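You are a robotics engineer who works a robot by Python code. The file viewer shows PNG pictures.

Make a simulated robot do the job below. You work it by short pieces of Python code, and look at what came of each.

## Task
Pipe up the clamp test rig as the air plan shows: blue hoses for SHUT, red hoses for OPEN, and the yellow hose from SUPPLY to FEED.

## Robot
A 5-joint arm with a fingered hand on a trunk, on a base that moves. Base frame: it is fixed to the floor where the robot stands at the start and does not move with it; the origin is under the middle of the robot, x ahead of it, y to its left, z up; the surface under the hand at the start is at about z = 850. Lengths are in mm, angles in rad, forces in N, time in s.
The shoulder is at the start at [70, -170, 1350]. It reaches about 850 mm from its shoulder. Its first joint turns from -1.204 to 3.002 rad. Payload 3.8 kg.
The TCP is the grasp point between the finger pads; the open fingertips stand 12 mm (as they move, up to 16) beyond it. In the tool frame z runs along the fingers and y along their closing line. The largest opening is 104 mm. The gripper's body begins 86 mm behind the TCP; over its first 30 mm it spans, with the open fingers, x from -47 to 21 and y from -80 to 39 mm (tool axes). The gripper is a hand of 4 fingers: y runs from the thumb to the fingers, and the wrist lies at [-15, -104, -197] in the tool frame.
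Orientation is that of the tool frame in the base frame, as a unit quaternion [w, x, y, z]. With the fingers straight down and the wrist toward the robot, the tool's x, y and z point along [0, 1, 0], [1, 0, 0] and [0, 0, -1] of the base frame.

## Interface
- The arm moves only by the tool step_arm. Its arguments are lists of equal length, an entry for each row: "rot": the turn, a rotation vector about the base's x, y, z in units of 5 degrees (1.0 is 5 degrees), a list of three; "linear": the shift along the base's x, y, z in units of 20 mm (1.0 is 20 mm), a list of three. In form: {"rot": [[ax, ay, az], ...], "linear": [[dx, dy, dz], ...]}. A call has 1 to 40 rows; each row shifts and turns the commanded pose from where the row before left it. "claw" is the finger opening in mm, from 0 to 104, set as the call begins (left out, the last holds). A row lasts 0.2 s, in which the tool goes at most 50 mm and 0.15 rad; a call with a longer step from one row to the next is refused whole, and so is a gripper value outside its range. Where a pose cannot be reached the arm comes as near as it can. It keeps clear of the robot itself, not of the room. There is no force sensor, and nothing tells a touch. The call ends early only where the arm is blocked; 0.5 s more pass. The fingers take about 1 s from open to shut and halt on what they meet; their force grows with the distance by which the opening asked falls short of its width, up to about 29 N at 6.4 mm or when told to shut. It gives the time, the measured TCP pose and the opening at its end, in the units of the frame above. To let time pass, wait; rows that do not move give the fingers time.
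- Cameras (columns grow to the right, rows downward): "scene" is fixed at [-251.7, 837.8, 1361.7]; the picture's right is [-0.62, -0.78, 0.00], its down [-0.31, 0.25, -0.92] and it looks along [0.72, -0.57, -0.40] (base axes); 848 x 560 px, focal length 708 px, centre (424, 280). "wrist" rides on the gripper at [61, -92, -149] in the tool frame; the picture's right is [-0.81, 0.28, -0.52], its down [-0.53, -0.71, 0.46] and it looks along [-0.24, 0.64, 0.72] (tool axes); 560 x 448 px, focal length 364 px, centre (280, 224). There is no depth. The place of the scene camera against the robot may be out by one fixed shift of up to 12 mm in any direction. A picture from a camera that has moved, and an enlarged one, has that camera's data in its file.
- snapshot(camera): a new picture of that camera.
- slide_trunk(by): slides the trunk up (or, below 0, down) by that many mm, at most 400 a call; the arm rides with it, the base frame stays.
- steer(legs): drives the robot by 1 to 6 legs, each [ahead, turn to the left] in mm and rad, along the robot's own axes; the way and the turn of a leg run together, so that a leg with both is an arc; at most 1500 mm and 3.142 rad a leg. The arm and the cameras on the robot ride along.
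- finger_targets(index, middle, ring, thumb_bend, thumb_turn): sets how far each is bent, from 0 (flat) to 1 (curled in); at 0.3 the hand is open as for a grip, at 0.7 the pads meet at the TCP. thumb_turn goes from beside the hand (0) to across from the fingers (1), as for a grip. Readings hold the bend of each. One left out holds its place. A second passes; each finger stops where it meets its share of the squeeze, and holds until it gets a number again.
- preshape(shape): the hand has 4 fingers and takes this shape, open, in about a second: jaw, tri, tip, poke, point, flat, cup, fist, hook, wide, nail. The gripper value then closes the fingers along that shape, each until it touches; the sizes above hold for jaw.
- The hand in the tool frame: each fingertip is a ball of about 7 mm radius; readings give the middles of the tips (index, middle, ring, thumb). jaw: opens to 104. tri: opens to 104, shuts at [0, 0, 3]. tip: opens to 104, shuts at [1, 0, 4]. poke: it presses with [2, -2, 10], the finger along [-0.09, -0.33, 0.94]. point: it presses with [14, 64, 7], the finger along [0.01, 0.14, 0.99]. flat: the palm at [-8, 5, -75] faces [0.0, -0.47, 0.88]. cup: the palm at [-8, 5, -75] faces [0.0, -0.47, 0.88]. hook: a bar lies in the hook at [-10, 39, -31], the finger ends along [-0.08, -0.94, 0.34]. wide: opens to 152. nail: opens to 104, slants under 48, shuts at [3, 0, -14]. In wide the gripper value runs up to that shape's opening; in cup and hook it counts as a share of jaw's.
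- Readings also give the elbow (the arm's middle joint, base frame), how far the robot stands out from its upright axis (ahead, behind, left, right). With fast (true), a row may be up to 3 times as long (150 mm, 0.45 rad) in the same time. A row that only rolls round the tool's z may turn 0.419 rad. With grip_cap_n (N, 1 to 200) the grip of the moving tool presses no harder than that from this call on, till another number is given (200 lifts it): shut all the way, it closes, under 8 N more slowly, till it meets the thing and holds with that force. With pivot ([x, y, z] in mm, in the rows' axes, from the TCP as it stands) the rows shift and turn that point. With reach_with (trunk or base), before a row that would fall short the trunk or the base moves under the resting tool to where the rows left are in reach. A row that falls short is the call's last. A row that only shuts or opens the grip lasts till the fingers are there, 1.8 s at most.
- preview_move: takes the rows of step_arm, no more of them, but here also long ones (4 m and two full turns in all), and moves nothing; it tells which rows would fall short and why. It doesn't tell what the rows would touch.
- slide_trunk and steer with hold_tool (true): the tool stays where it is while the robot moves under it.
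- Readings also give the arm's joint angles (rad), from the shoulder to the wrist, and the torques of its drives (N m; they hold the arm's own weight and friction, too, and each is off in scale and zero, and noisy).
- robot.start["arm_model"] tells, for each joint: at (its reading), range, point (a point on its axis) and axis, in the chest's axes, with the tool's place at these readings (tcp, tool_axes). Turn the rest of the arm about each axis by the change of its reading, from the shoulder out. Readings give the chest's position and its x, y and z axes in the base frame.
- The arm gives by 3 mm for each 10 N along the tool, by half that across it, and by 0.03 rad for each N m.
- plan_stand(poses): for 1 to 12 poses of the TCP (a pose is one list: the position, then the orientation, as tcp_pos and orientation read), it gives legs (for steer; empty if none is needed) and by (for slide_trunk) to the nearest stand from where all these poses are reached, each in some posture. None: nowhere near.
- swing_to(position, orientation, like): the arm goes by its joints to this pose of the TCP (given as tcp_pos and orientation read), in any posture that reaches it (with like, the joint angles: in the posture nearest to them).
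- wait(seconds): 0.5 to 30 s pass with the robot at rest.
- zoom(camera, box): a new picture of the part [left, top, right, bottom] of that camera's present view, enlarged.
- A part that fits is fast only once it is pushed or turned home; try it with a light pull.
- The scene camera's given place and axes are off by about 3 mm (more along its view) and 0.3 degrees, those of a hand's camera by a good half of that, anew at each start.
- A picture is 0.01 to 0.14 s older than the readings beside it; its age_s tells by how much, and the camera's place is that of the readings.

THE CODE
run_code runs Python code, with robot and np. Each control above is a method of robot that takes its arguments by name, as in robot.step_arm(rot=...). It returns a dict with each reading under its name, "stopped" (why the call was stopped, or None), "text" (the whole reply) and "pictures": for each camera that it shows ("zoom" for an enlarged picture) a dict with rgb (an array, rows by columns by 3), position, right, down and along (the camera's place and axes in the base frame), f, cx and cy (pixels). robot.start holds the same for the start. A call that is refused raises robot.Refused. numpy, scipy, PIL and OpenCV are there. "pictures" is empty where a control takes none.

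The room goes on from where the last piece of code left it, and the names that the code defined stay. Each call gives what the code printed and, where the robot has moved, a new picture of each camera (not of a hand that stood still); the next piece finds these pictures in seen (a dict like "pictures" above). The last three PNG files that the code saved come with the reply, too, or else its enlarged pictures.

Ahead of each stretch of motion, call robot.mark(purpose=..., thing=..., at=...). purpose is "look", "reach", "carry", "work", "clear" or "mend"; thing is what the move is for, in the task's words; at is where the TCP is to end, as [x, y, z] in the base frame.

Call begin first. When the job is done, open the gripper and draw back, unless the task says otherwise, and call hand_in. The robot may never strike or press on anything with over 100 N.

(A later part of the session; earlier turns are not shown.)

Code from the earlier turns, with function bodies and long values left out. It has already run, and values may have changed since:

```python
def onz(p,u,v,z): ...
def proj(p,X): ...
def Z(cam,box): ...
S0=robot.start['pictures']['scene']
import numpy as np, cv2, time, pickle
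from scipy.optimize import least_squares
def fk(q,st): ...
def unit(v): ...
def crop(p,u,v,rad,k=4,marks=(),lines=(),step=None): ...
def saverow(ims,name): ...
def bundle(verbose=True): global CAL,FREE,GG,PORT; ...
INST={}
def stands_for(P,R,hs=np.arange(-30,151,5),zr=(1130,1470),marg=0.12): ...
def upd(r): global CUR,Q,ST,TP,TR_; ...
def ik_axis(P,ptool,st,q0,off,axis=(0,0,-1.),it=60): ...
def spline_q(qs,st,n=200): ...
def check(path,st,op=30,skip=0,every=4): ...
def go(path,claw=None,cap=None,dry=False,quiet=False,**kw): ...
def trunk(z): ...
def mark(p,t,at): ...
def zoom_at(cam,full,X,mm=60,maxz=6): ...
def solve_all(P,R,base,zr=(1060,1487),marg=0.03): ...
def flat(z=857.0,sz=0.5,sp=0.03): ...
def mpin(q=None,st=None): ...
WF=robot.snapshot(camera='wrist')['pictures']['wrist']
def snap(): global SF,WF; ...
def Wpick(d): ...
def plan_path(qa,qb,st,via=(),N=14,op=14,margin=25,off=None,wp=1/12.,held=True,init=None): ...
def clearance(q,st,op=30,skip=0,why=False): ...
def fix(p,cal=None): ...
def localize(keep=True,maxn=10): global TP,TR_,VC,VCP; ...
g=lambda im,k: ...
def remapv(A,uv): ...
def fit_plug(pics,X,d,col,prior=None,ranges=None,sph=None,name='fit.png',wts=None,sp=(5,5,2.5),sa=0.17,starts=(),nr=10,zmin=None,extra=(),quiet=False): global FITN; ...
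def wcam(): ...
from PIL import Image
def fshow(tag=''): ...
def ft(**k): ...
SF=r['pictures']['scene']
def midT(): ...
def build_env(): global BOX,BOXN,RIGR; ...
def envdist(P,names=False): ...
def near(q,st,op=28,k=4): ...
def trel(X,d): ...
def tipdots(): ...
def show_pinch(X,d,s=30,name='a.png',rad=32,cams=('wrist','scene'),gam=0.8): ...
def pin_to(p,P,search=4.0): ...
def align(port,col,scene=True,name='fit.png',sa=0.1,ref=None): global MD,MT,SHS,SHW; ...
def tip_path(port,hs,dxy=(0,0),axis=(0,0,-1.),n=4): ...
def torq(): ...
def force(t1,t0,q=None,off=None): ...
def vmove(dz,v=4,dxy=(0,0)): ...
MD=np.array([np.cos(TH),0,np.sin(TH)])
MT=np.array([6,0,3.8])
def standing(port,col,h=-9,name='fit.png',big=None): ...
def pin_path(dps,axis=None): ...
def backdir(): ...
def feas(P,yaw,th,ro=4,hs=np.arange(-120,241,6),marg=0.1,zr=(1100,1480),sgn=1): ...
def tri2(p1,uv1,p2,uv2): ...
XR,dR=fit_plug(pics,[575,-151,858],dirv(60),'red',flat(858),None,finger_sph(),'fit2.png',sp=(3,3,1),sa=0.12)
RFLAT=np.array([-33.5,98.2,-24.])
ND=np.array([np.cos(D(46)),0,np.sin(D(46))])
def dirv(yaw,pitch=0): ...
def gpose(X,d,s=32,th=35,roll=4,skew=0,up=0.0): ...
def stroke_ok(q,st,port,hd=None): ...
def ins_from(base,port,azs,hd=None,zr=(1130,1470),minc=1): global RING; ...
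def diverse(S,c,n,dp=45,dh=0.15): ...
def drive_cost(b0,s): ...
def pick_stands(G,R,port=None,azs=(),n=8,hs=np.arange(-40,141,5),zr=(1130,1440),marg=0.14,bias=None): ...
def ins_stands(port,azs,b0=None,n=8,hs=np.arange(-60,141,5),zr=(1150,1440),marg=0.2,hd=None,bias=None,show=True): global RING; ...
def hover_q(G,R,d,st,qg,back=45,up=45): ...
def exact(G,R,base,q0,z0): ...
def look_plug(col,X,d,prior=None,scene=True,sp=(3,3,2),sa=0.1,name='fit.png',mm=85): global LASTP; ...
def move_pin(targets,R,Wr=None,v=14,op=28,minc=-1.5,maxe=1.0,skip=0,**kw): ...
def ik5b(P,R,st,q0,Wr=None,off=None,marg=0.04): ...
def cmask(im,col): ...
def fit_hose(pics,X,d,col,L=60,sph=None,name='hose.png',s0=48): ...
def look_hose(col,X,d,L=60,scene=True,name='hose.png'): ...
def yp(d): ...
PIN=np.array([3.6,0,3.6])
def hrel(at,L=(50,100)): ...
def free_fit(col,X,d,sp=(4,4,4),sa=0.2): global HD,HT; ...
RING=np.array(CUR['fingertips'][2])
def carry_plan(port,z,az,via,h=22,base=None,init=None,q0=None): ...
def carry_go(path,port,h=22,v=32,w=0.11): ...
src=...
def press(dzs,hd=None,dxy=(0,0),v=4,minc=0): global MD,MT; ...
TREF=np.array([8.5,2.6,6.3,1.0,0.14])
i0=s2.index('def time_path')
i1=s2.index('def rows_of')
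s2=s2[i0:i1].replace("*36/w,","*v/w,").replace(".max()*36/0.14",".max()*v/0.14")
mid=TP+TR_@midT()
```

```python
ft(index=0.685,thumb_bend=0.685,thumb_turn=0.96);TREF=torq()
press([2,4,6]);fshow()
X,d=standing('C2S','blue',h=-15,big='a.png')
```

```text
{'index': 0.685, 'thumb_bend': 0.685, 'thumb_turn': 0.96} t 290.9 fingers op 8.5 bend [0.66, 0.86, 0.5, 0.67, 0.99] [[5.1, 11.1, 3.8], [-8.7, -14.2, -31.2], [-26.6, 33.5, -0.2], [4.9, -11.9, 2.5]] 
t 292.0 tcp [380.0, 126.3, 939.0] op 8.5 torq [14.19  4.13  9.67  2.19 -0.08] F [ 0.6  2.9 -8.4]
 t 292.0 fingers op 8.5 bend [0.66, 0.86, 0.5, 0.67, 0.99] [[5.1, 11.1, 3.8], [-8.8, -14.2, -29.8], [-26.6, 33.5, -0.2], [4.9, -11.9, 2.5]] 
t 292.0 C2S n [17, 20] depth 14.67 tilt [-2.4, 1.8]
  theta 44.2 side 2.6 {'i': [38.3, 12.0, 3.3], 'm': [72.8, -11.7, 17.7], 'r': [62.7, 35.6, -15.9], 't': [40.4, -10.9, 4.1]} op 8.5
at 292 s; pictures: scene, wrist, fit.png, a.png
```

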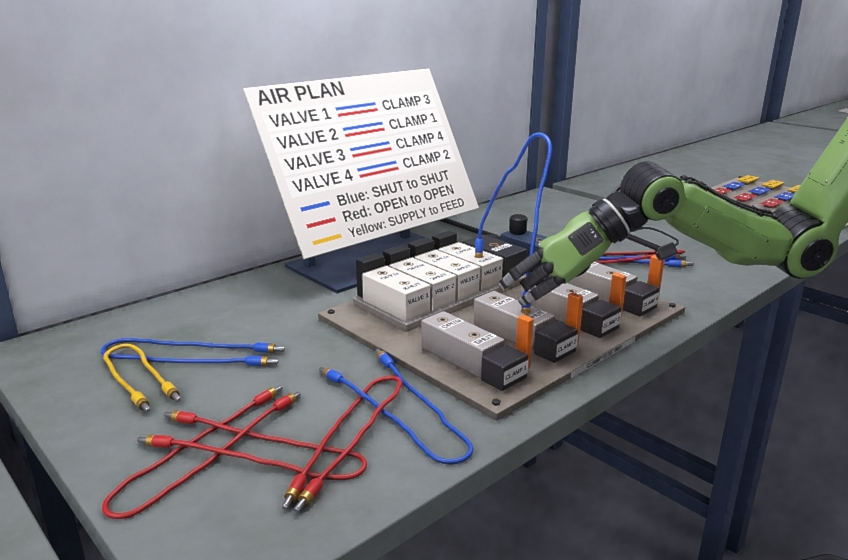

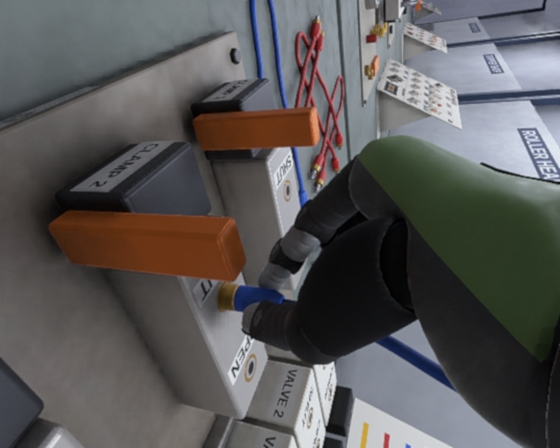

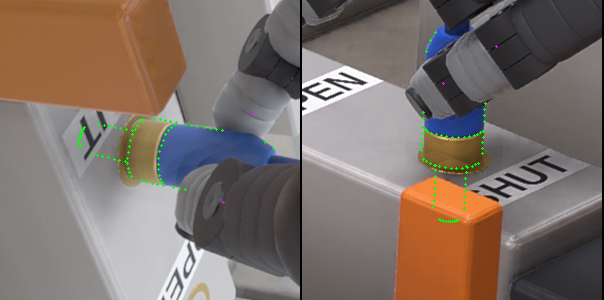

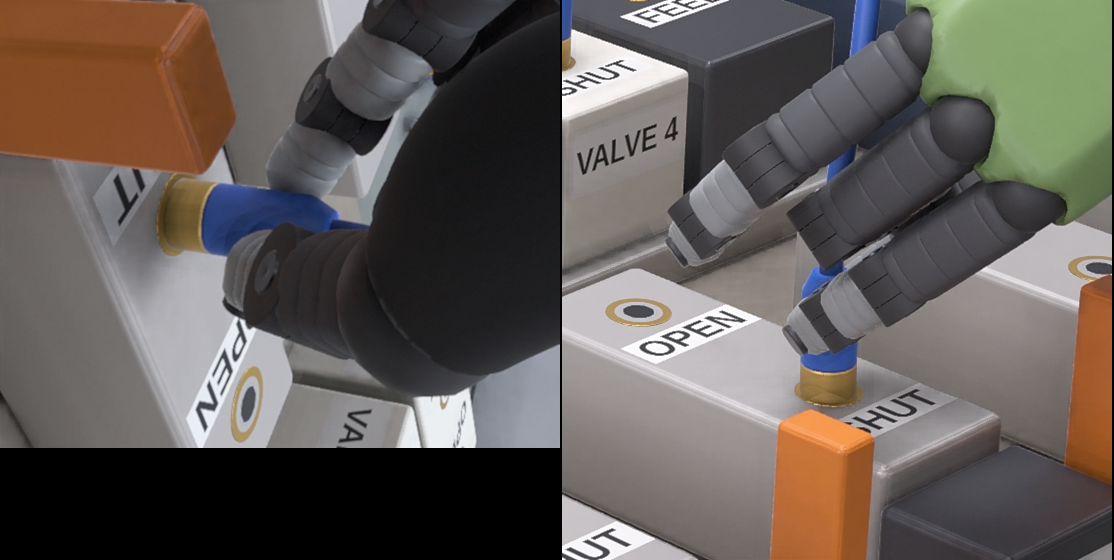

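```python
INST['C2S']='blue';build_env()
src='''
def release(dps=None,ring=0.0,v=25):
    global RING
    b_=backdir();dps=[b_*8+[0,0,14],b_*30+[0,0,48],b_*55+[0,0,95]] if dps is None else dps
    t,R,_,_=fk(Q,ST);X0=t+R@PIN;qs=[Q]
    for dp in dps: qs.append(ik5b(X0+dp,R,ST,qs[-1],None,PIN,0.08)[0])
    path=spline_q(qs,ST);RING=np.array([-28,60,0.]);c=check(path[25:],ST,30,0)
    if c[0]<2 or c[1]<5: raise RuntimeError('bad way out')
    mark('clear','plugged hose',fk(path[-1],ST)[0])
    ft(index=0.59,thumb_bend=0.59,thumb_turn=0.965,ring=ring);go(path,v=v);RING=np.array(CUR['fingertips'][2])
'''
open('lib47.py','w').write(src);exec(src)
release()
PIN=np.array([5.5,0,3.6]);RING=RFLAT
G,R=gpose(XR,dR,32,35,4,0)
SS=pick_stands(G,R,'C4O',range(-30,61,10),8)
```

```text
path: min clear (5.5, 'ttip', 'plugC2S') at 0.0 self 60 z 951.0 1034.0 len 96.0
{'index': 0.59, 'thumb_bend': 0.59, 'thumb_turn': 0.965, 'ring': 0.0} t 293.3 fingers op 30.0 bend [0.58, 0.86, 0.1, 0.57, 0.98] [[6.3, 21.8, 4.2], [-8.8, -14.2, -29.8], [-32.2, 86.1, -15.3], [5.5, -23.0, 2.9]] 
t 295.3 stopped None tcp [327.7, 114.2, 1035.2] op 30.0 st [-85.0, -357.7, 1.172, 1301.8] q [0.38, 0.02, 2.03, -1.46, -0.94] model-meas [0.5, 0.4, 1.3] 0.09
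   joints allow a turn about the tool's z of : [0.0, 0.0]
   rows 7 end err [-0.4, 0.1, -0.9] [0.28, -0.06, -0.02]
0 0.37 [-83.74, -362.01, 1.22, 1250.36] [-0.45, 1.05, 1.95, -1.39, 2.55] [[0.0, 0.05]] (4.8, 'rtip', 'table') [(-20, 1222, 25, 5), (-10, 1288, 25, 8), (0, 1348, 25, 7), (20, 1301, 26, 16)]
1 0.65 [-114.82, -456.65, 1.4, 1281.73] [-0.3, 0.97, 1.65, -1.3, 2.5] [[-103.54, 0.21]] (4.8, 'rtip', 'table') [(-20, 1259, 25, 6), (-10, 1319, 25, 8), (0, 1377, 25, 7), (20, 1293, 26, 20), (60, 1296, 25, 24)]
2 0.72 [-46.43, -281.78, 1.05, 1213.93] [-0.55, 1.15, 2.2, -1.46, 2.57] [[85.19, -0.11]] (4.8, 'rtip', 'table') [(0, 1342, 25, 4), (20, 1287, 26, 14)]
3 0.82 [-107.65, -409.46, 1.22, 1230.73] [-0.2, 0.94, 1.85, -1.42, 2.31] [[-56.5, 0.0], [0.0, 0.06]] (4.8, 'rtip', 'table') [(-20, 1178, 14, 3), (-10, 1291, 25, 5), (0, 1398, 25, 3)]
4 0.83 [-122.31, -512.92, 1.48, 1288.48] [-0.2, 0.94, 1.5, -1.28, 2.47] [[-160.23, 0.3]] (4.8, 'rtip', 'table') [(-20, 1262, 25, 6), (-10, 1327, 25, 8), (0, 1390, 25, 6), (60, 1277, 25, 21)]
5 0.95 [-73.79, -328.66, 1.05, 1199.0] [-0.25, 0.95, 2.1, -1.51, 2.24] [[31.13, 0.06], [0.0, -0.19]] (4.8, 'rtip', 'table') [(-10, 1265, 25, 4), (0, 1417, 25, 2)]
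6 0.98 [-96.02, -415.11, 1.4, 1293.01] [-0.5, 1.04, 1.75, -1.3, 2.69] [[0.0, 0.19], [-58.46, 0.03]] (4.9, 'rtip', 'table') [(-30, 1222, 25, 6), (-20, 1276, 25, 11), (60, 1347, 25, 25)]
7 1.1 [-117.03, -571.69, 1.66, 1330.49] [-0.2, 0.92, 1.25, -1.17, 2.57] [[-218.39, 0.47]] (4.8, 'rtip', 'table') [(-30, 1251, 25, 5), (-20, 1312, 25, 9), (-10, 1354, 25, 12), (0, 1392, 25, 11), (10, 1459, 25, 4), (60, 1309, 25, 18)]
at 295 s; pictures: scene, wrist
```

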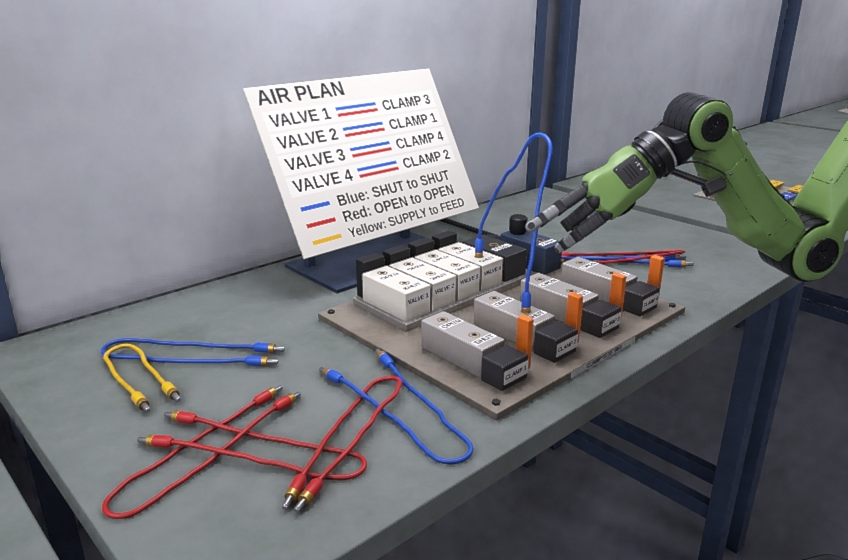

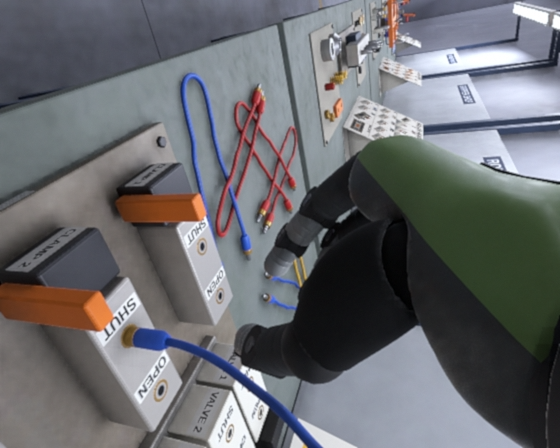

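```python
src='''
ARCH={};SOFT=np.zeros((0,3));USE_SOFT=True
def arch_pts(a,b,L=490,n=40):
    A,B=PORT[a]+[0,0,33],PORT[b]+[0,0,33];u=np.linspace(0,1,n)[:,None];up=np.array([0,0,1.])
    for h in np.arange(60,420,4.):
        C=(1-u)**3*A+3*(1-u)**2*u*(A+up*h)+3*(1-u)*u**2*(B+up*h)+u**3*B
        if np.linalg.norm(np.diff(C,axis=0),axis=1).sum()>L: break
    return C
def set_soft():
    global SOFT
    SOFT=np.vstack([np.zeros((0,3))]+list(ARCH.values()))
_env_hard=globals().get('_env_hard',envdist)
def envdist(P,names=False):
    P=np.atleast_2d(P);o=_env_hard(P,names)
    if not USE_SOFT or not len(SOFT): return o
    ds=np.sqrt(((P[:,None]-SOFT[None])**2).sum(2).min(1))-3
    if names: return np.minimum(o[0],ds),['arch' if a<b else n for a,b,n in zip(ds,o[0],o[1])]
    return np.minimum(o,ds)
def draw_scene(curves,box=(330,90,720,348),name='a.png'):
    p=Z('scene',list(box));f=fix(p);im=p['rgb'].copy()
    for C in curves:
        for q in proj(f,C): cv2.circle(im,(int(q[0]),int(q[1])),2,(0,255,0),-1)
    Image.fromarray(im).save(name)
'''
open('lib48.py','w').write(src);exec(src)
ARCH['a']=arch_pts('V4S','C2S');set_soft();draw_scene([ARCH['a']])
s=SS[0];qg,zg,er=exact(G,R,ST,s[4:],s[3]);st=np.r_[ST[:3],zg];print(qg.round(2),zg,er)
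qh,e,er=ik5b(G-dR*55+[0,0,60],R,st,qg,None,PIN);print(qh.round(2),e,er.round(),near(qh,st))
path=plan_path(Q,qh,ST,via=[[400,-80,1070]],op=30,held=False,margin=35);c=check(path,ST,30);print([fk(q,ST)[0].round().tolist() for q in path[::33]])
```

```text
[-0.37  1.01  1.98 -1.42  2.44] 1235.2022140635363 [0. 0. 0.]
[-0.7   1.37  2.25 -1.67  2.91] 0.0610570080175737 [1. 9. 3.] [('ttip', 'table', 54.8), ('itip', 'table', 63.5), ('tip_', 'table', 65.8), ('mdip', 'table', 68.7)]
path: min clear (-1.8, 'rdip', 'arch') at 0.1 self 60 z 983.0 1066.0 len 436.0
[[328.0, 115.0, 1036.0], [361.0, 21.0, 1043.0], [375.0, -22.0, 1066.0], [414.0, -71.0, 1058.0], [451.0, -127.0, 1045.0], [480.0, -183.0, 1023.0], [521.0, -230.0, 984.0]]
at 295 s; pictures: a.png
```

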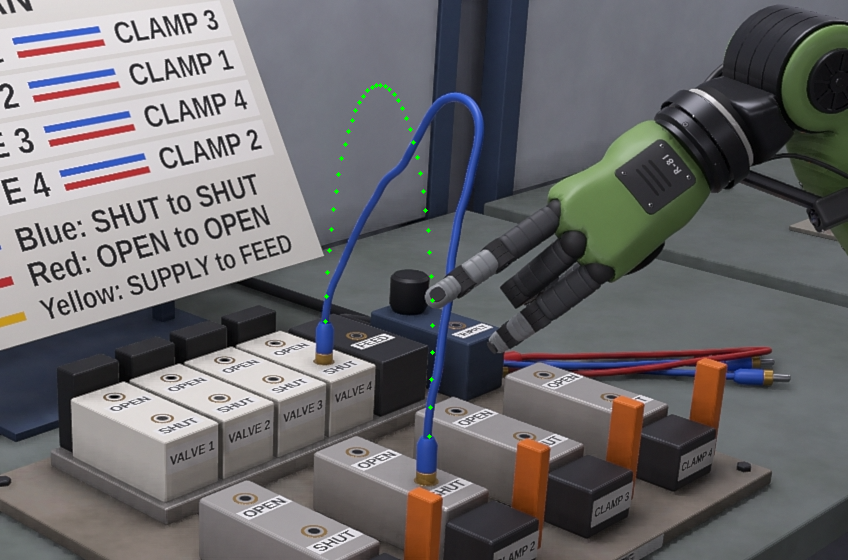

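```python
src='''
from scipy.ndimage import distance_transform_edt
def fit_arch(key,a,b,col,L=490,pics=None,box=(330,90,720,348)):
    pics=[Z('scene',list(box))] if pics is None else pics;A,B=PORT[a]+[0,0,33],PORT[b]+[0,0,33];u=np.linspace(0,1,50)[:,None];up=np.array([0,0,1.])
    F=[(fix(p),distance_transform_edt(cmask(p['rgb'],col)<0.6).astype(np.float32)) for p in pics];from math import comb
    W=np.hstack([comb(6,i)*u**i*(1-u)**(6-i) for i in range(7)]);C0=arch_pts(a,b,L,50);K0=np.linalg.lstsq(W,C0,rcond=None)[0];ch=unit((B-A)*[1,1,0])
    def cur(x):
        K=K0.copy();K[1,2]+=x[9];K[5,2]+=x[10];K[2:5]+=x[:9].reshape(3,3);return W@K
    def res(x):
        C=cur(x);r=[np.minimum(remapv(dt,proj(f,C)[None])[0]*((C-f['position'])@f['along'])/f['f'],45)/4 for f,dt in F]
        return np.r_[np.concatenate(r),(np.linalg.norm(np.diff(C,axis=0),axis=1).sum()-L)/6,x/60,x[:9].reshape(3,3)@ch/50]
    sd=np.cross(ch,up);best=None
    for l in (-150,-75,0,75,150):
        s=least_squares(res,np.r_[np.tile(sd*l-up*l*l/500,3),0,0]+1e-3,diff_step=None,jac=lambda x:np.array([(res(x+e*2)-res(x-e*2))/4 for e in np.eye(11)]).T,max_nfev=25,loss='soft_l1')
        if best is None or s.cost<best.cost: best=s
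    ARCH[key]=cur(best.x);set_soft();print('arch',key,'cost',round(best.cost,1),'apex',ARCH[key][ARCH[key][:,2].argmax()].round())
'''
open('lib49.py','w').write(src);exec(src)
fit_arch('a','V4S','C2S','blue');draw_scene([ARCH['a']])
qh,e,er=ik5b(G-dR*38+[0,0,62],R,st,qg,None,PIN,0.15);print(qh.round(2),e,er.round(),near(qh,st))
path=plan_path(Q,qh,ST,via=[[295,20,1050],[380,-130,1060]],op=30,held=False,margin=35);c=check(path,ST,30,every=2);print([fk(q,ST)[0].round().tolist() for q in path[::33]])
```

```text
arch a cost 2.6 apex [ 437.   50. 1148.]
[-0.61  1.31  2.22 -1.64  2.79] 0.05096178242975728 [1. 8. 3.] [('ttip', 'table', 57.1), ('itip', 'table', 65.4), ('tip_', 'SUPb', 67.4), ('mdip', 'table', 70.9)]
path: min clear (32.0, 'rtip', 'arch') at 0.38 self 59 z 985.0 1055.0 len 454.0
[[328.0, 115.0, 1036.0], [301.0, 48.0, 1052.0], [315.0, -13.0, 1051.0], [374.0, -72.0, 1043.0], [429.0, -133.0, 1040.0], [471.0, -184.0, 1024.0], [530.0, -216.0, 986.0]]
at 295 s; pictures: a.png
```

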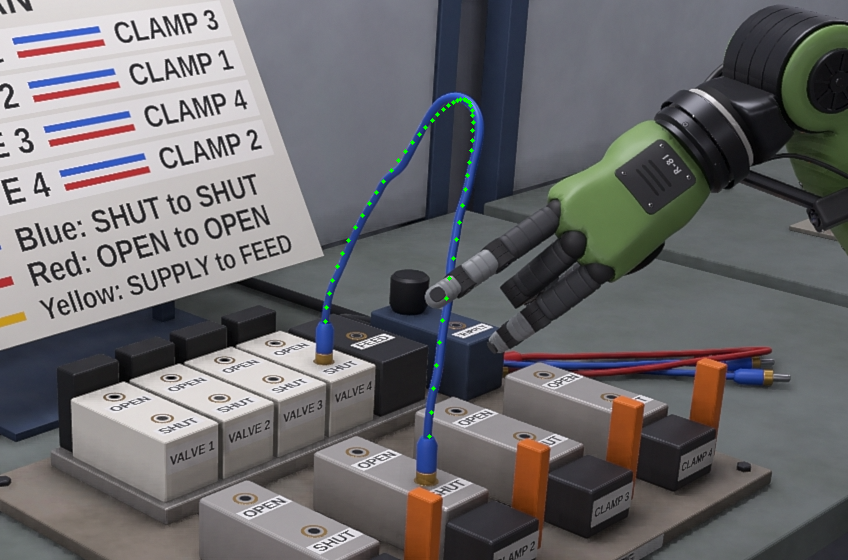

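```python
mark('reach','red hose plug (right pile)',fk(qh,st)[0])
go(path);snap();W_hi=WF;trunk(zg)
XR,dR=look_plug('red',XR,dR,flat(858),sp=(4,4,1),sa=0.12)
pw=zoom_at('wrist',wcam(),XR-dR*35,130)
saverow([g(W_hi['rgb'],0.8),g(pw['rgb'],0.8)],'a.png')
```

```text
t 302.2 stopped None tcp [531.2, -218.0, 982.4] op 29.8 st [-86.3, -358.1, 1.172, 1301.6] q [-0.61, 1.31, 2.21, -1.63, 2.8] model-meas [-0.5, -0.2, 0.4] 0.13
   joints allow a turn about the tool's z of : [0.0, 0.0]
   rows 32 end err [-0.5, -0.4, -1.4] [0.06, 0.35, 0.08]
t 303.5 stopped None tcp [530.5, -217.5, 916.9] op 29.8 st [-86.3, -357.7, 1.172, 1237.2] q [-0.61, 1.31, 2.21, -1.62, 2.8] model-meas [0.4, -0.1, 0.3] 0.14
fit n [58, 2] err 0.08 tip [580.8, -157.7, 858.2] yaw 51.1 pitch 0.1
  theta 39.8 side 2.5 {'i': [69.5, 30.7, 59.0], 'm': [104.5, -3.8, 75.5], 'r': [114.0, 108.7, 55.9], 't': [73.0, -14.0, 59.5]} op 29.8
at 303 s; pictures: scene, wrist, fit.png, a.png
```

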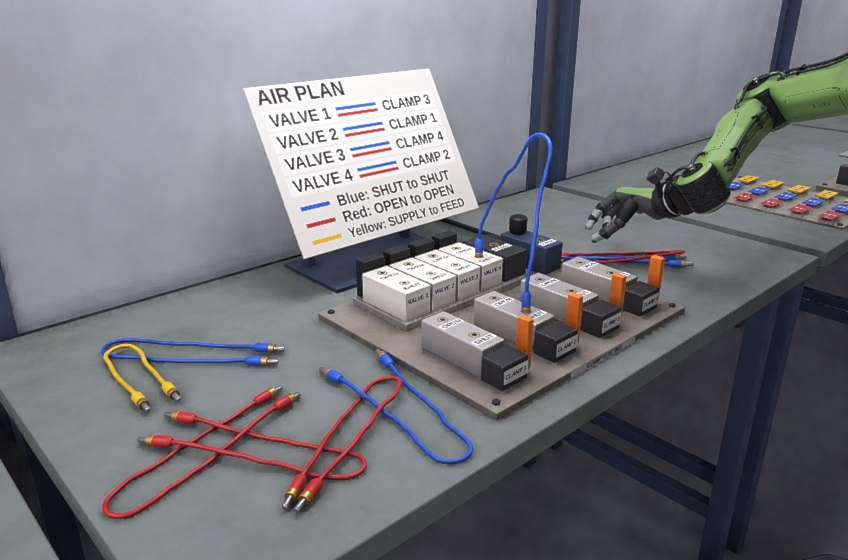

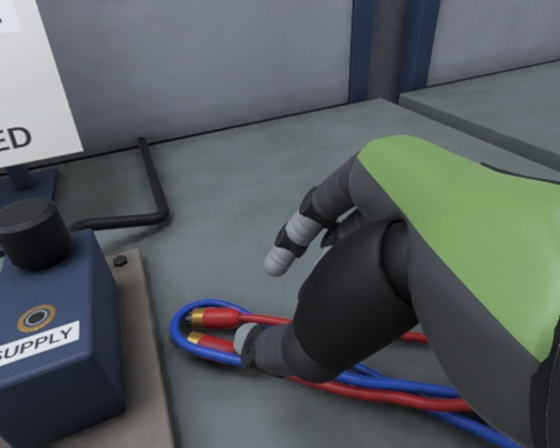

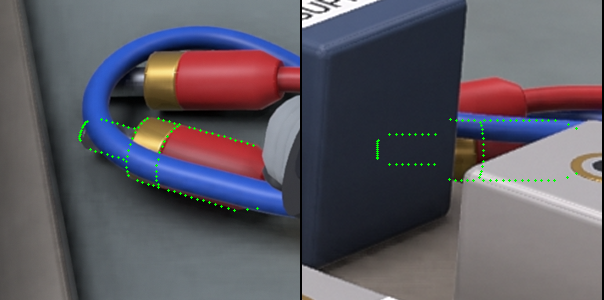

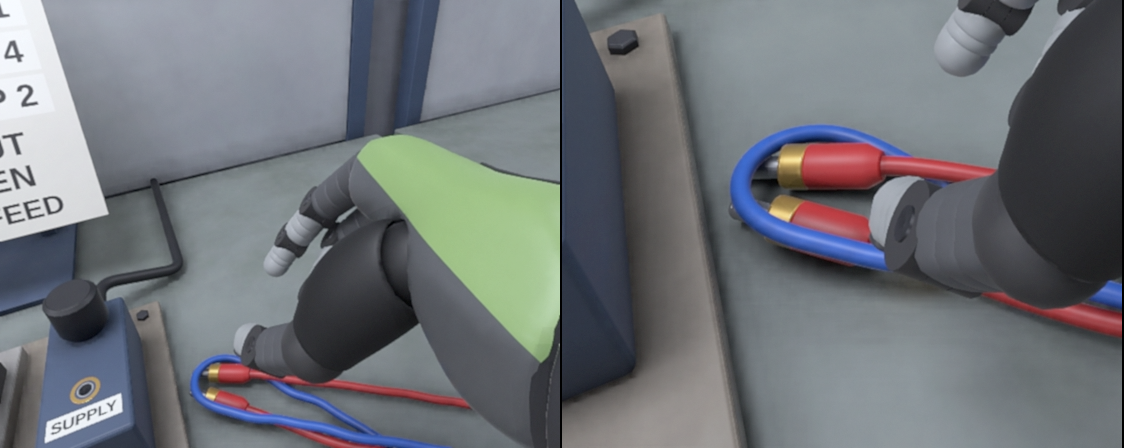

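```python
p=Z('scene',[600,220,742,314]);Image.fromarray(g(p['rgb'],0.8)).save('a.png')
```

```text
at 303 s; pictures: a.png
```

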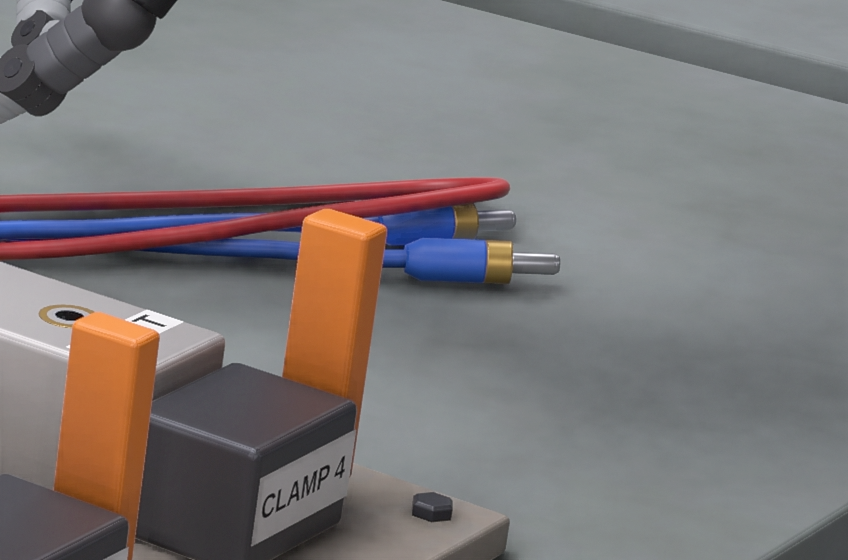

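```python
f1=fix(p)
for n,(u1,v1),(u2,v2) in (('Bi',(516,219),(380,228)),('Bo',(560,264),(405,259))):
    a,b=onz(f1,u1,v1,858),onz(f1,u2,v2,858);print(n,a.round(),b.round(),yp(unit(a-b)),np.linalg.norm(a-b).round())
XBi,dBi=fit_plug([p],onz(f1,516,219,858),dirv(-120),'blue',flat(858),None,None,'fit.png',sp=(2,2,0.5),sa=0.15)
XBo,dBo=fit_plug([p],onz(f1,560,264,858),dirv(-130),'blue',flat(858),None,None,'fit2.png',sp=(2,2,0.5),sa=0.15)
for th,sk in ((35,0),(35,10),(28,10),(28,18)):
    G,R=gpose(XBi,dBi,32,th,3,sk);print(th,sk,[(round(z),q.round(2).tolist()) for q,z in solve_all(G-R@PIN,R,ST[:3],(1060,1487),0.05)],len(stands_for(G-R@PIN,R,np.arange(10,131,5),(1070,1480),0.15)))
```

```text
Bi [ 432. -380.  858.] [ 455. -338.  858.] (-118, 0) 48.0
Bo [ 400. -356.  858.] [ 434. -320.  858.] (-133, 0) 49.0
fit n [23] err 0.14 tip [430.6, -374.7, 858.2] yaw -115.3 pitch 0.5
fit n [64] err 0.14 tip [399.5, -353.2, 858.6] yaw -138.8 pitch 1.2
35 0 [] 1
35 10 [] 0
28 10 [] 15
28 18 [] 93
at 303 s; pictures: fit.png, fit2.png
```

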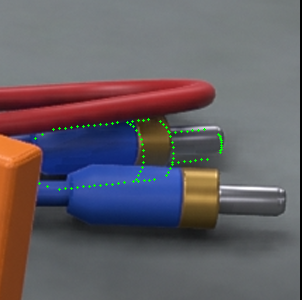

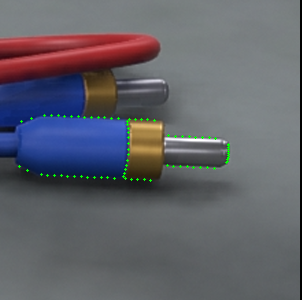

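```python
XR1,dR1=look_plug('red',np.array([598,-170,858.]),dirv(62,-5),None,sp=(5,5,2),sa=0.12,name='fit.png')
src='''
def trace_hose(pics,P0,t0,col,L,sph=None,name='hose.png'):
    """follow a hose from the point P0 in the direction t0"""
    return fit_hose(pics,np.array(P0,float),-unit(t0),col,L,sph,name,s0=0)
'''
open('lib50.py','w').write(src);exec(src)
ps=Z('scene',[545,225,687,319])
fw=fix(pw)
for uv in ((180,185),(200,225),(250,243),(320,257)):
    o=fw['position'];r_=unit(onz(fw,uv[0],uv[1],860)-o);best=None
    print(uv,[(z,onz(fw,uv[0],uv[1],z).round()[:2].tolist(),proj(fix(ps),onz(fw,uv[0],uv[1],z)).round().tolist(),proj(fix(W_hi),onz(fw,uv[0],uv[1],z)).round().tolist()) for z in (860,868,876)])
saverow([g(ps['rgb'],0.7)[80:330,:500],g(crop(W_hi,240,400,60,4),0.8)],'a.png')
```

```text
fit n [50, 8] err 0.14 tip [596.7, -160.8, 856.4] yaw 66.9 pitch -3.5
  theta 40.5 side -13.6 {'i': [79.4, -5.3, 62.5], 'm': [103.6, -48.1, 78.5], 'r': [143.8, 57.3, 58.8], 't': [70.3, -49.2, 63.0]} op 29.8
(180, 185) [(860, [586.0, -161.0], [40.0, 199.0], [196.0, 384.0]), (868, [579.0, -162.0], [61.0, 182.0], [196.0, 386.0]), (876, [572.0, -163.0], [82.0, 164.0], [197.0, 388.0])]
(200, 225) [(860, [569.0, -165.0], [88.0, 211.0], [204.0, 402.0]), (868, [562.0, -166.0], [107.0, 194.0], [205.0, 404.0]), (876, [556.0, -167.0], [127.0, 176.0], [206.0, 406.0])]
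(250, 243) [(860, [558.0, -178.0], [142.0, 213.0], [225.0, 410.0]), (868, [551.0, -178.0], [159.0, 195.0], [225.0, 412.0]), (876, [545.0, -179.0], [177.0, 177.0], [226.0, 415.0])]
(320, 257) [(860, [546.0, -196.0], [206.0, 211.0], [253.0, 417.0]), (868, [540.0, -195.0], [221.0, 193.0], [253.0, 419.0]), (876, [534.0, -195.0], [236.0, 175.0], [254.0, 421.0])]
at 303 s; pictures: fit.png, a.png
```

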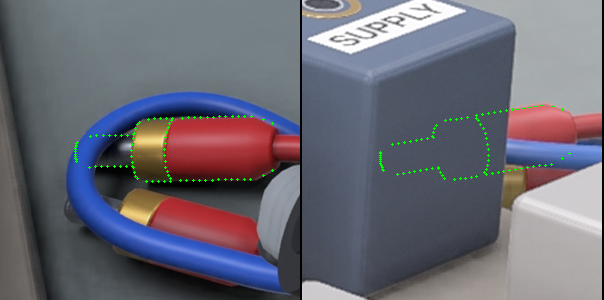

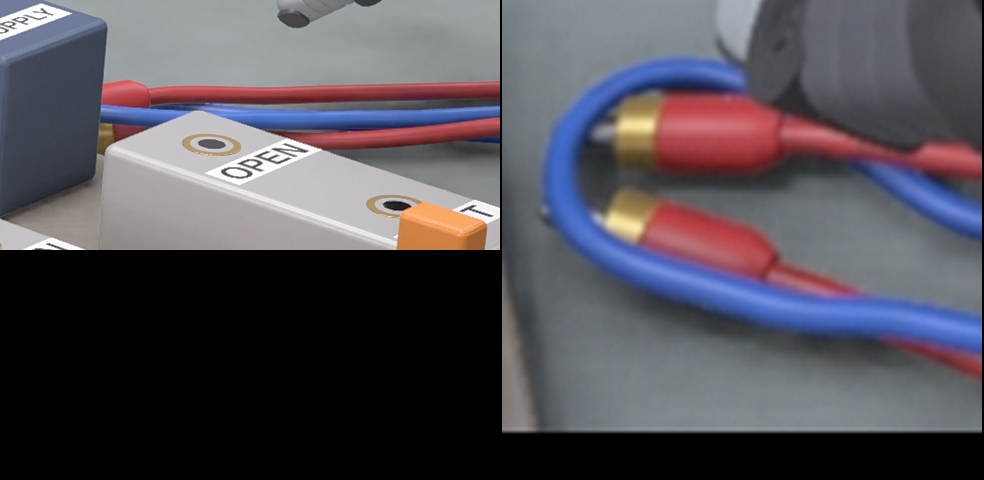

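```python
XR[2]=858;dR=dirv(51.1);sd=unit(np.cross(dR,[0,0,1.]));PIN=np.array([5.7,0,3.4])
G,R=gpose(XR,dR,31,34,1.5,0,up=0.0)
qg,zg,er=exact(G,R,ST,Q,ST[3]);print(qg.round(2),zg,er)
W_=[XR-dR*62+sd*-43+[0,0,30],XR-dR*60+sd*-42+[0,0,11],XR-dR*58+sd*-20+[0,0,10.5],XR-dR*52+sd*-2+[0,0,11],XR-dR*33+sd*-1.5+[0,0,13]]
for z in (zg,ST[3]):
    q=Q
    for w_ in W_+[G]:
        q,e,er=ik5b(w_,R,np.r_[ST[:3],z],q,Wpick(dR),PIN,0.06);print(round(z),q.round(2),round(e,1),er.round(1),near(q,np.r_[ST[:3],z],22,2))
```

```text
[-0.28  0.92  1.9  -1.46  2.39] 1255.9690659082376 [0. 0. 0.]
1256 [-0.3   0.91  2.12 -1.67  2.39] 0.0 [ 0.9 -0.9 -0.3] [('ttip', 'plate', 23.1), ('itip', 'table', 30.3)]
1256 [-0.28  0.86  2.06 -1.65  2.32] 0.0 [ 2.7 -2.9 -0.8] [('ttip', 'table', 10.4), ('itip', 'table', 11.1)]
1256 [-0.35  0.94  2.03 -1.55  2.45] 0.0 [ 0.3 -0.3 -0.1] [('ttip', 'table', 9.7), ('itip', 'table', 10.8)]
1256 [-0.39  0.99  2.   -1.48  2.54] 0.0 [-1.5  1.5  0.2] [('ttip', 'table', 10.1), ('itip', 'table', 11.4)]
1256 [-0.31  0.95  1.94 -1.48  2.45] 0.0 [-1.3  1.3  0.3] [('ttip', 'table', 12.1), ('itip', 'table', 13.4)]
1256 [-0.28  0.92  1.9  -1.46  2.39] 0.0 [ 0. -0. -0.] [('ttip', 'table', -0.8), ('itip', 'table', 0.3)]
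1237 [-0.32  0.96  2.17 -1.69  2.46] 0.0 [-1.1  1.1  0.3] [('ttip', 'plate', 22.9), ('itip', 'table', 30.4)]
1237 [-0.3   0.91  2.11 -1.67  2.39] 0.0 [ 0.8 -0.9 -0.3] [('ttip', 'table', 10.2), ('itip', 'table', 11.3)]
1237 [-0.38  1.    2.08 -1.57  2.53] 0.0 [-1.8  1.7  0.3] [('ttip', 'table', 9.6), ('rtip', 'table', 10.7)]
1237 [-0.44  1.06  2.05 -1.49  2.63] 0.0 [-3.7  3.5  0.5] [('rtip', 'table', 9.3), ('ttip', 'table', 10.0)]
1237 [-0.34  1.01  1.99 -1.49  2.54] 0.0 [-3.4  3.3  0.7] [('rtip', 'table', 11.6), ('ttip', 'table', 12.0)]
1237 [-0.31  0.97  1.95 -1.47  2.47] 0.0 [-2.   2.   0.4] [('ttip', 'table', -0.9), ('rtip', 'table', -0.0)]
at 303 s; pictures: none, as the robot has not moved
```

```python
mark('reach','red hose plug (right pile)',G-R@PIN)
ft(index=0.62,thumb_bend=0.62,thumb_turn=0.965);trunk(1256)
move_pin(W_,R,Wr=Wpick(dR),v=14,op=22)
X1,d1=look_plug('red',XR,dR,flat(858),sp=(4,4,1),sa=0.15)
```

```text
{'index': 0.62, 'thumb_bend': 0.62, 'thumb_turn': 0.965} t 304.3 fingers op 22.4 bend [0.61, 0.86, 0.0, 0.6, 0.98] [[6.9, 18.3, 4.1], [-8.8, -14.2, -29.8], [-31.4, 97.6, -25.7], [4.8, -19.1, 3.1]] 
t 305.3 stopped None tcp [532.4, -217.7, 934.4] op 22.4 st [-85.2, -357.7, 1.172, 1252.3] q [-0.61, 1.31, 2.22, -1.64, 2.79] model-meas [-0.1, 1.2, 1.4] 0.1
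end err 0.0 [-1.8  1.8  0.4] [('ttip', 'table', 13.5), ('rtip', 'table', 14.5), ('itip', 'table', 14.7)]
path: min clear (10.1, 'ttip', 'plate') at 0.6 self 194 z 869.0 936.0 len 148.0
t 308.4 stopped None tcp [553.6, -186.6, 871.6] op 21.6 st [-85.7, -357.8, 1.172, 1252.3] q [-0.31, 0.96, 1.96, -1.48, 2.47] model-meas [0.1, -0.2, 0.2] 0.04
   joints allow a turn about the tool's z of : [0.0, 0.0]
   rows 13 end err [-1.1, 0.9, 1.3] [0.12, -0.01, 0.0]
fit n [5, 12] err 0.1 tip [599.2, -171.3, 858.1] yaw 41.2 pitch 0.0
  theta 36.8 side 9.5 {'i': [33.5, -1.4, 14.9], 'm': [71.3, -28.0, 32.7], 'r': [68.3, 85.6, 15.0], 't': [41.9, -37.9, 14.5]} op 21.6
at 308 s; pictures: scene, wrist, fit.png
```

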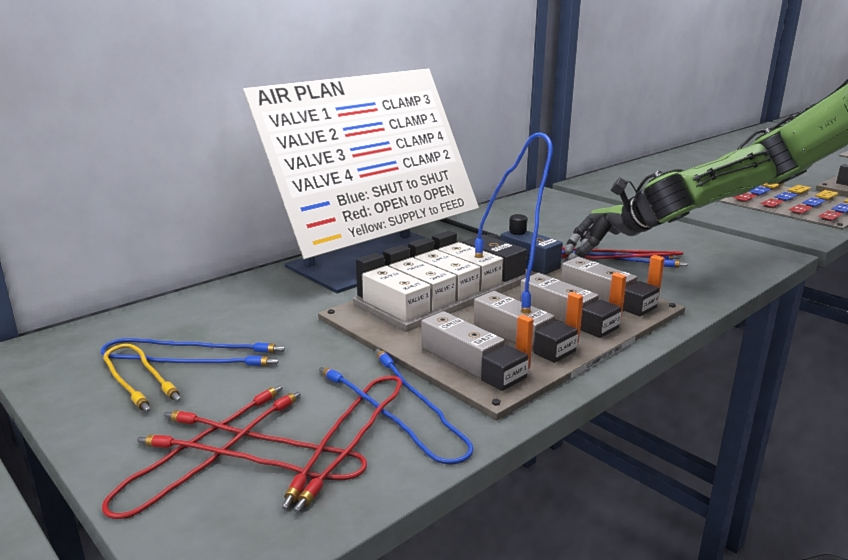

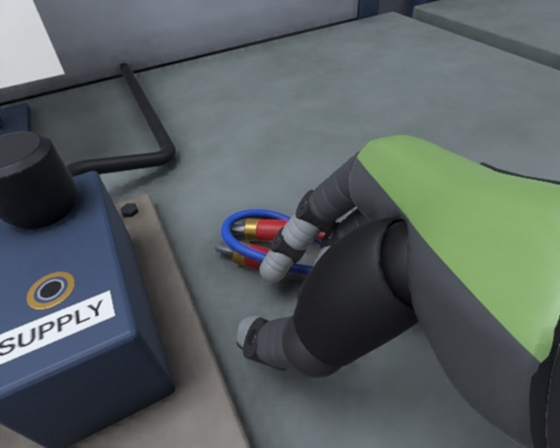

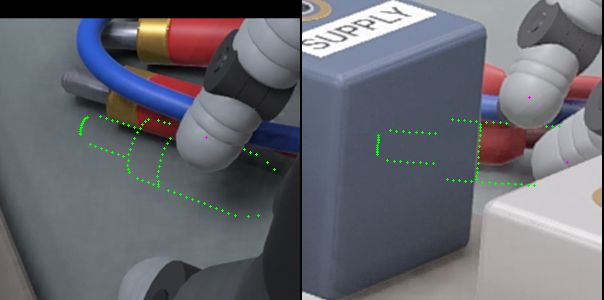

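```python
import inspect
import re,glob,os
def src(name):
    out=None
    fs=sorted(glob.glob('lib*.py'),key=lambda s:int(re.findall(r'\d+',s)[0]) if re.findall(r'\d+',s) else 0)
    for fn in fs:
        t=open(fn).read()
        m=list(re.finditer(r'^def '+name+r'\(.*?(?=^\S|\Z)',t,flags=re.S|re.M))
        # include the def line's continuation
        for mm in re.finditer(r'^def '+name+r'\(',t,flags=re.M):
            rest=t[mm.start():]
            lines=rest.split('\n');o=[lines[0]]
            for l in lines[1:]:
                if l and not l[0].isspace(): break
                o.append(l)
            out=(fn,'\n'.join(o).rstrip())
    return out
for n in ['zoom_at','snap','wcam','look_plug','gpose','move_pin','topview','tiles','fit_plug']:
    r=src(n);print('#',r[0] if r else None);print(r[1] if r else n)
```

```text
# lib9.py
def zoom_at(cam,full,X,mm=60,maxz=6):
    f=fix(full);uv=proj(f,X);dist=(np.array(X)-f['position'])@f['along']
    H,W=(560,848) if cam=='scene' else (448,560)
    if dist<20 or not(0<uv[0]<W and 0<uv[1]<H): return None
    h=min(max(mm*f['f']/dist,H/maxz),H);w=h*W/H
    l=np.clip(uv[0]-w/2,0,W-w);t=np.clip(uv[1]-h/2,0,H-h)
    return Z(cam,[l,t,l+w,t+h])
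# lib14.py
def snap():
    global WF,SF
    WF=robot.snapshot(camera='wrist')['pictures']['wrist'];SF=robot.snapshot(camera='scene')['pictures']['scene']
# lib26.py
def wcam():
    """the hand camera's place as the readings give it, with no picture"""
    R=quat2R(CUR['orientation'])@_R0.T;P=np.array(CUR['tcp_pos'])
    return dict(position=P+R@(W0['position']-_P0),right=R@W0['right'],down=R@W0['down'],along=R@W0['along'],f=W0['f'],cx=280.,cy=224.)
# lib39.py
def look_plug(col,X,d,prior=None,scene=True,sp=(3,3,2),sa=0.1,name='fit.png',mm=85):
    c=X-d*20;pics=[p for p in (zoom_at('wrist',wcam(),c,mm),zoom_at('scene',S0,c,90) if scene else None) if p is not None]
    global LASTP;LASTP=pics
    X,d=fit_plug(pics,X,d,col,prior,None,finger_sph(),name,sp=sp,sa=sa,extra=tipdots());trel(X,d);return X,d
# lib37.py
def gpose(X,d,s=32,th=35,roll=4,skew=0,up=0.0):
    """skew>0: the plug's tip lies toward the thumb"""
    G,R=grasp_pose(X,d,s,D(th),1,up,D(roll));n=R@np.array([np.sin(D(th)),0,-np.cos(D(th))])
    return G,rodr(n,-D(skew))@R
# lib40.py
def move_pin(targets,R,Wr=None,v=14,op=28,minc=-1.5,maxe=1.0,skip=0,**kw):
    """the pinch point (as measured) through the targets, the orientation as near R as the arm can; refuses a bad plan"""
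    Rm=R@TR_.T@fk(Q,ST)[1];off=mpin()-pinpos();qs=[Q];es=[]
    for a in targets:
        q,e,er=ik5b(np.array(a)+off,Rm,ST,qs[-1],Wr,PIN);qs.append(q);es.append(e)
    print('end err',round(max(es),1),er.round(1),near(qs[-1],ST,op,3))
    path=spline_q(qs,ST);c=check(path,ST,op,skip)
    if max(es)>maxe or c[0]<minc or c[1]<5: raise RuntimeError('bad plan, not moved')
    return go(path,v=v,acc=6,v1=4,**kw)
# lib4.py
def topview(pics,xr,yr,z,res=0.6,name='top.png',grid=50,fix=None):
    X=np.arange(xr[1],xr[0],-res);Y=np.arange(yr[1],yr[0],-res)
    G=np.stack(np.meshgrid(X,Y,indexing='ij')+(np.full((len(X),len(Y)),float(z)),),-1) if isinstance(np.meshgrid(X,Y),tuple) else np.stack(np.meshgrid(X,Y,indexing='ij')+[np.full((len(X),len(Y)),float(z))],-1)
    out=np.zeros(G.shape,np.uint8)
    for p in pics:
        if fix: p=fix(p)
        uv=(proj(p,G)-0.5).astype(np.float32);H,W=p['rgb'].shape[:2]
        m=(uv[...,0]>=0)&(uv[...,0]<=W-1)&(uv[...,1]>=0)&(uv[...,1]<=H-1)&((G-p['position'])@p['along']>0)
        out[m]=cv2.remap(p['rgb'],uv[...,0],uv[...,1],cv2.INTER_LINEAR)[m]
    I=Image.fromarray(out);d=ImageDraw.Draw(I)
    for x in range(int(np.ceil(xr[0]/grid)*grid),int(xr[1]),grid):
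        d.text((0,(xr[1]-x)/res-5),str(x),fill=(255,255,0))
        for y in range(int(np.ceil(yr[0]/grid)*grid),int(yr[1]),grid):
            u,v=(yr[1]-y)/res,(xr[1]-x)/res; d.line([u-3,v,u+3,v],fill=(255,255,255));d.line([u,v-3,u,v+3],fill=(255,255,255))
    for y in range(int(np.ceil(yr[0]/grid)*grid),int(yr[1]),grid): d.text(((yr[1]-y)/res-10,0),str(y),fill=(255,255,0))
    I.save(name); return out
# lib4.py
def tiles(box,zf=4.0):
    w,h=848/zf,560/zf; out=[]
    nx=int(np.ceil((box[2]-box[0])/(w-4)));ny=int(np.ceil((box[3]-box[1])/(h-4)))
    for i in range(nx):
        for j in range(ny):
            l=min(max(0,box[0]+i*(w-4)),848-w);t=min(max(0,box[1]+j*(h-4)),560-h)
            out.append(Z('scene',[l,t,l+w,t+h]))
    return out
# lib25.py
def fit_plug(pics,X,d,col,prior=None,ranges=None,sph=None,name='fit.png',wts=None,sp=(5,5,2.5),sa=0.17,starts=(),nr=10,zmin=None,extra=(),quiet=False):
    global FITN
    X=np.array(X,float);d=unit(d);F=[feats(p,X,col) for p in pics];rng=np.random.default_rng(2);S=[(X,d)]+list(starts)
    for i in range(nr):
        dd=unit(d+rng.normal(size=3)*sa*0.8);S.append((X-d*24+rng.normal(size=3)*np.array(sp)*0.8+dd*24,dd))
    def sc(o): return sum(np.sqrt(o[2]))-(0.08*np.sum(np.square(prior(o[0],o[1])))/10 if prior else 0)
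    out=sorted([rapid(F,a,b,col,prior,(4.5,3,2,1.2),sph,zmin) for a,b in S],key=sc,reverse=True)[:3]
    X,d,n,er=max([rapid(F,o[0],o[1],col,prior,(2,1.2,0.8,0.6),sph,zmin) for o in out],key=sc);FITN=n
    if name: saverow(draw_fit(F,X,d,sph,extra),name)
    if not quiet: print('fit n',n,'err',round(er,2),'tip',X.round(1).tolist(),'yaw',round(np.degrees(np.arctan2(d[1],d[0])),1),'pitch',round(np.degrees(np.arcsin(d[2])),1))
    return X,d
at 308 s; pictures: none, as the robot has not moved
```

```python
snap()
Image.fromarray(g(WF['rgb'],0.7) if False else WF['rgb']).resize((1120,896),Image.LANCZOS).save('w.png')
p=zoom_at('scene',S0,[520,-280,858],260)
Image.fromarray(p['rgb']).save('s.png')
Image.fromarray(SF['rgb']).save('sf.png')
print(CUR['tcp_pos'],CUR['fingertips'],CUR['bend'])
```

```text
[553.6, -186.6, 871.6] [[6.9, 18.3, 4.1], [-8.8, -14.2, -29.8], [-32.0, 98.3, -25.1], [4.8, -19.1, 3.1]] [0.62, 0.86, 0.0, 0.6, 0.98]
at 308 s; pictures: w.png, s.png, sf.png
```

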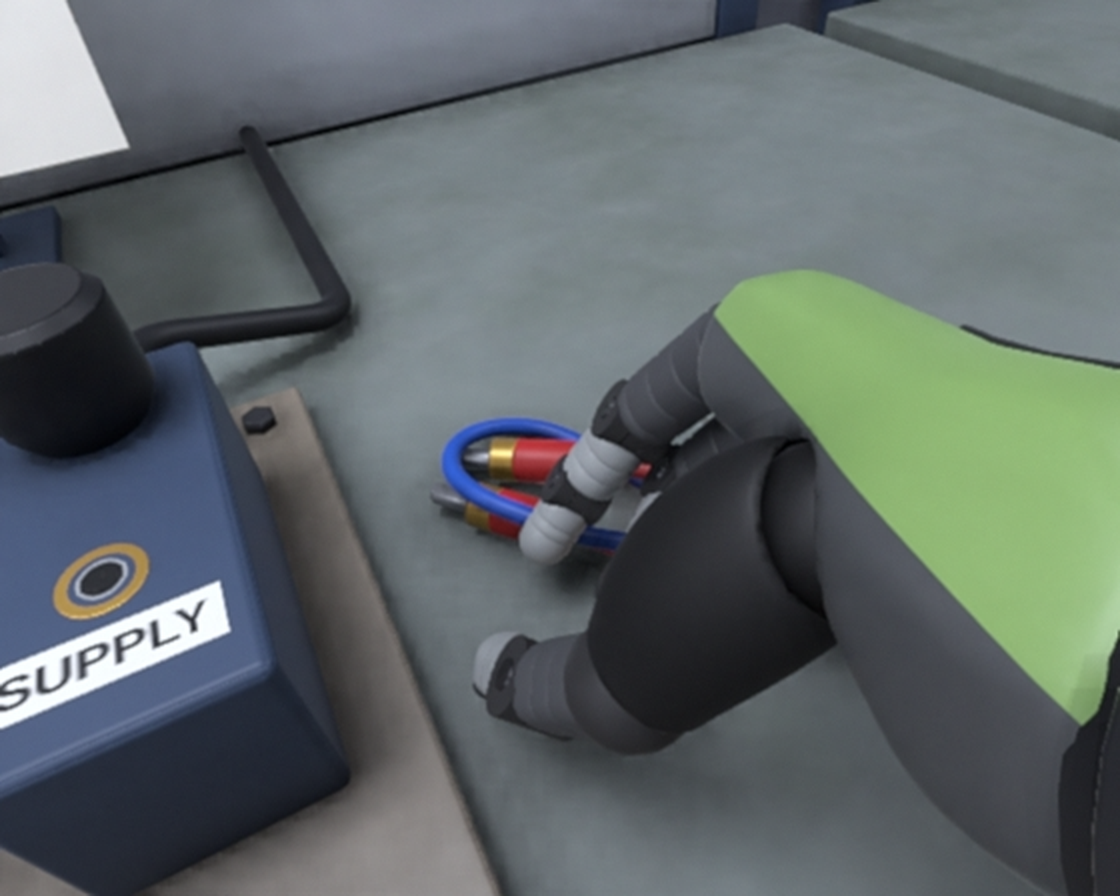

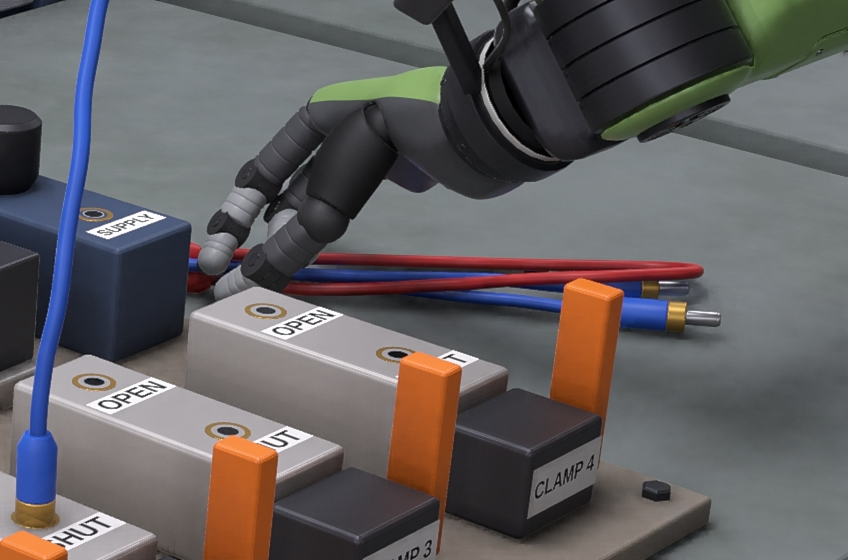

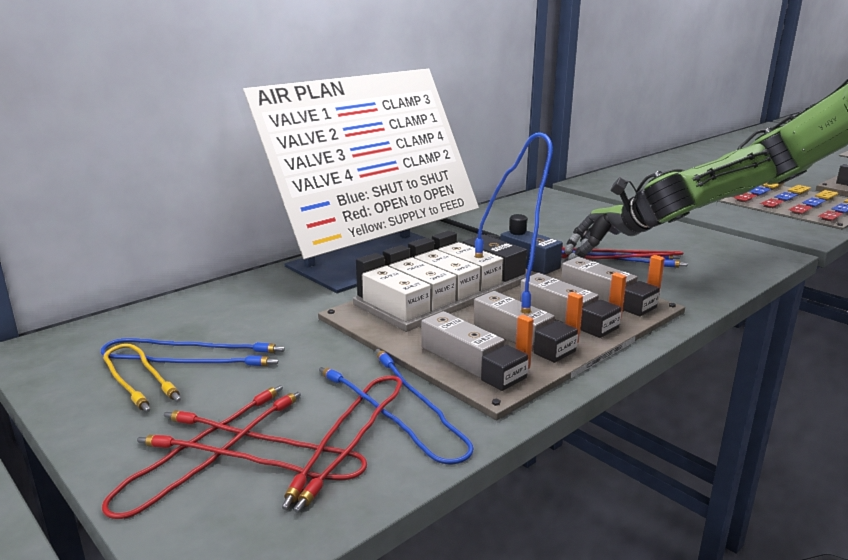

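```python
p1=Z('wrist',[205,195,345,307]);Image.fromarray(p1['rgb']).resize((1120,896),Image.LANCZOS).save('w.png')
p2=Z('scene',[555,215,696,308]);Image.fromarray(p2['rgb']).resize((1272,840),Image.LANCZOS).save('s.png')
```

```text
at 308 s; pictures: w.png, s.png
```

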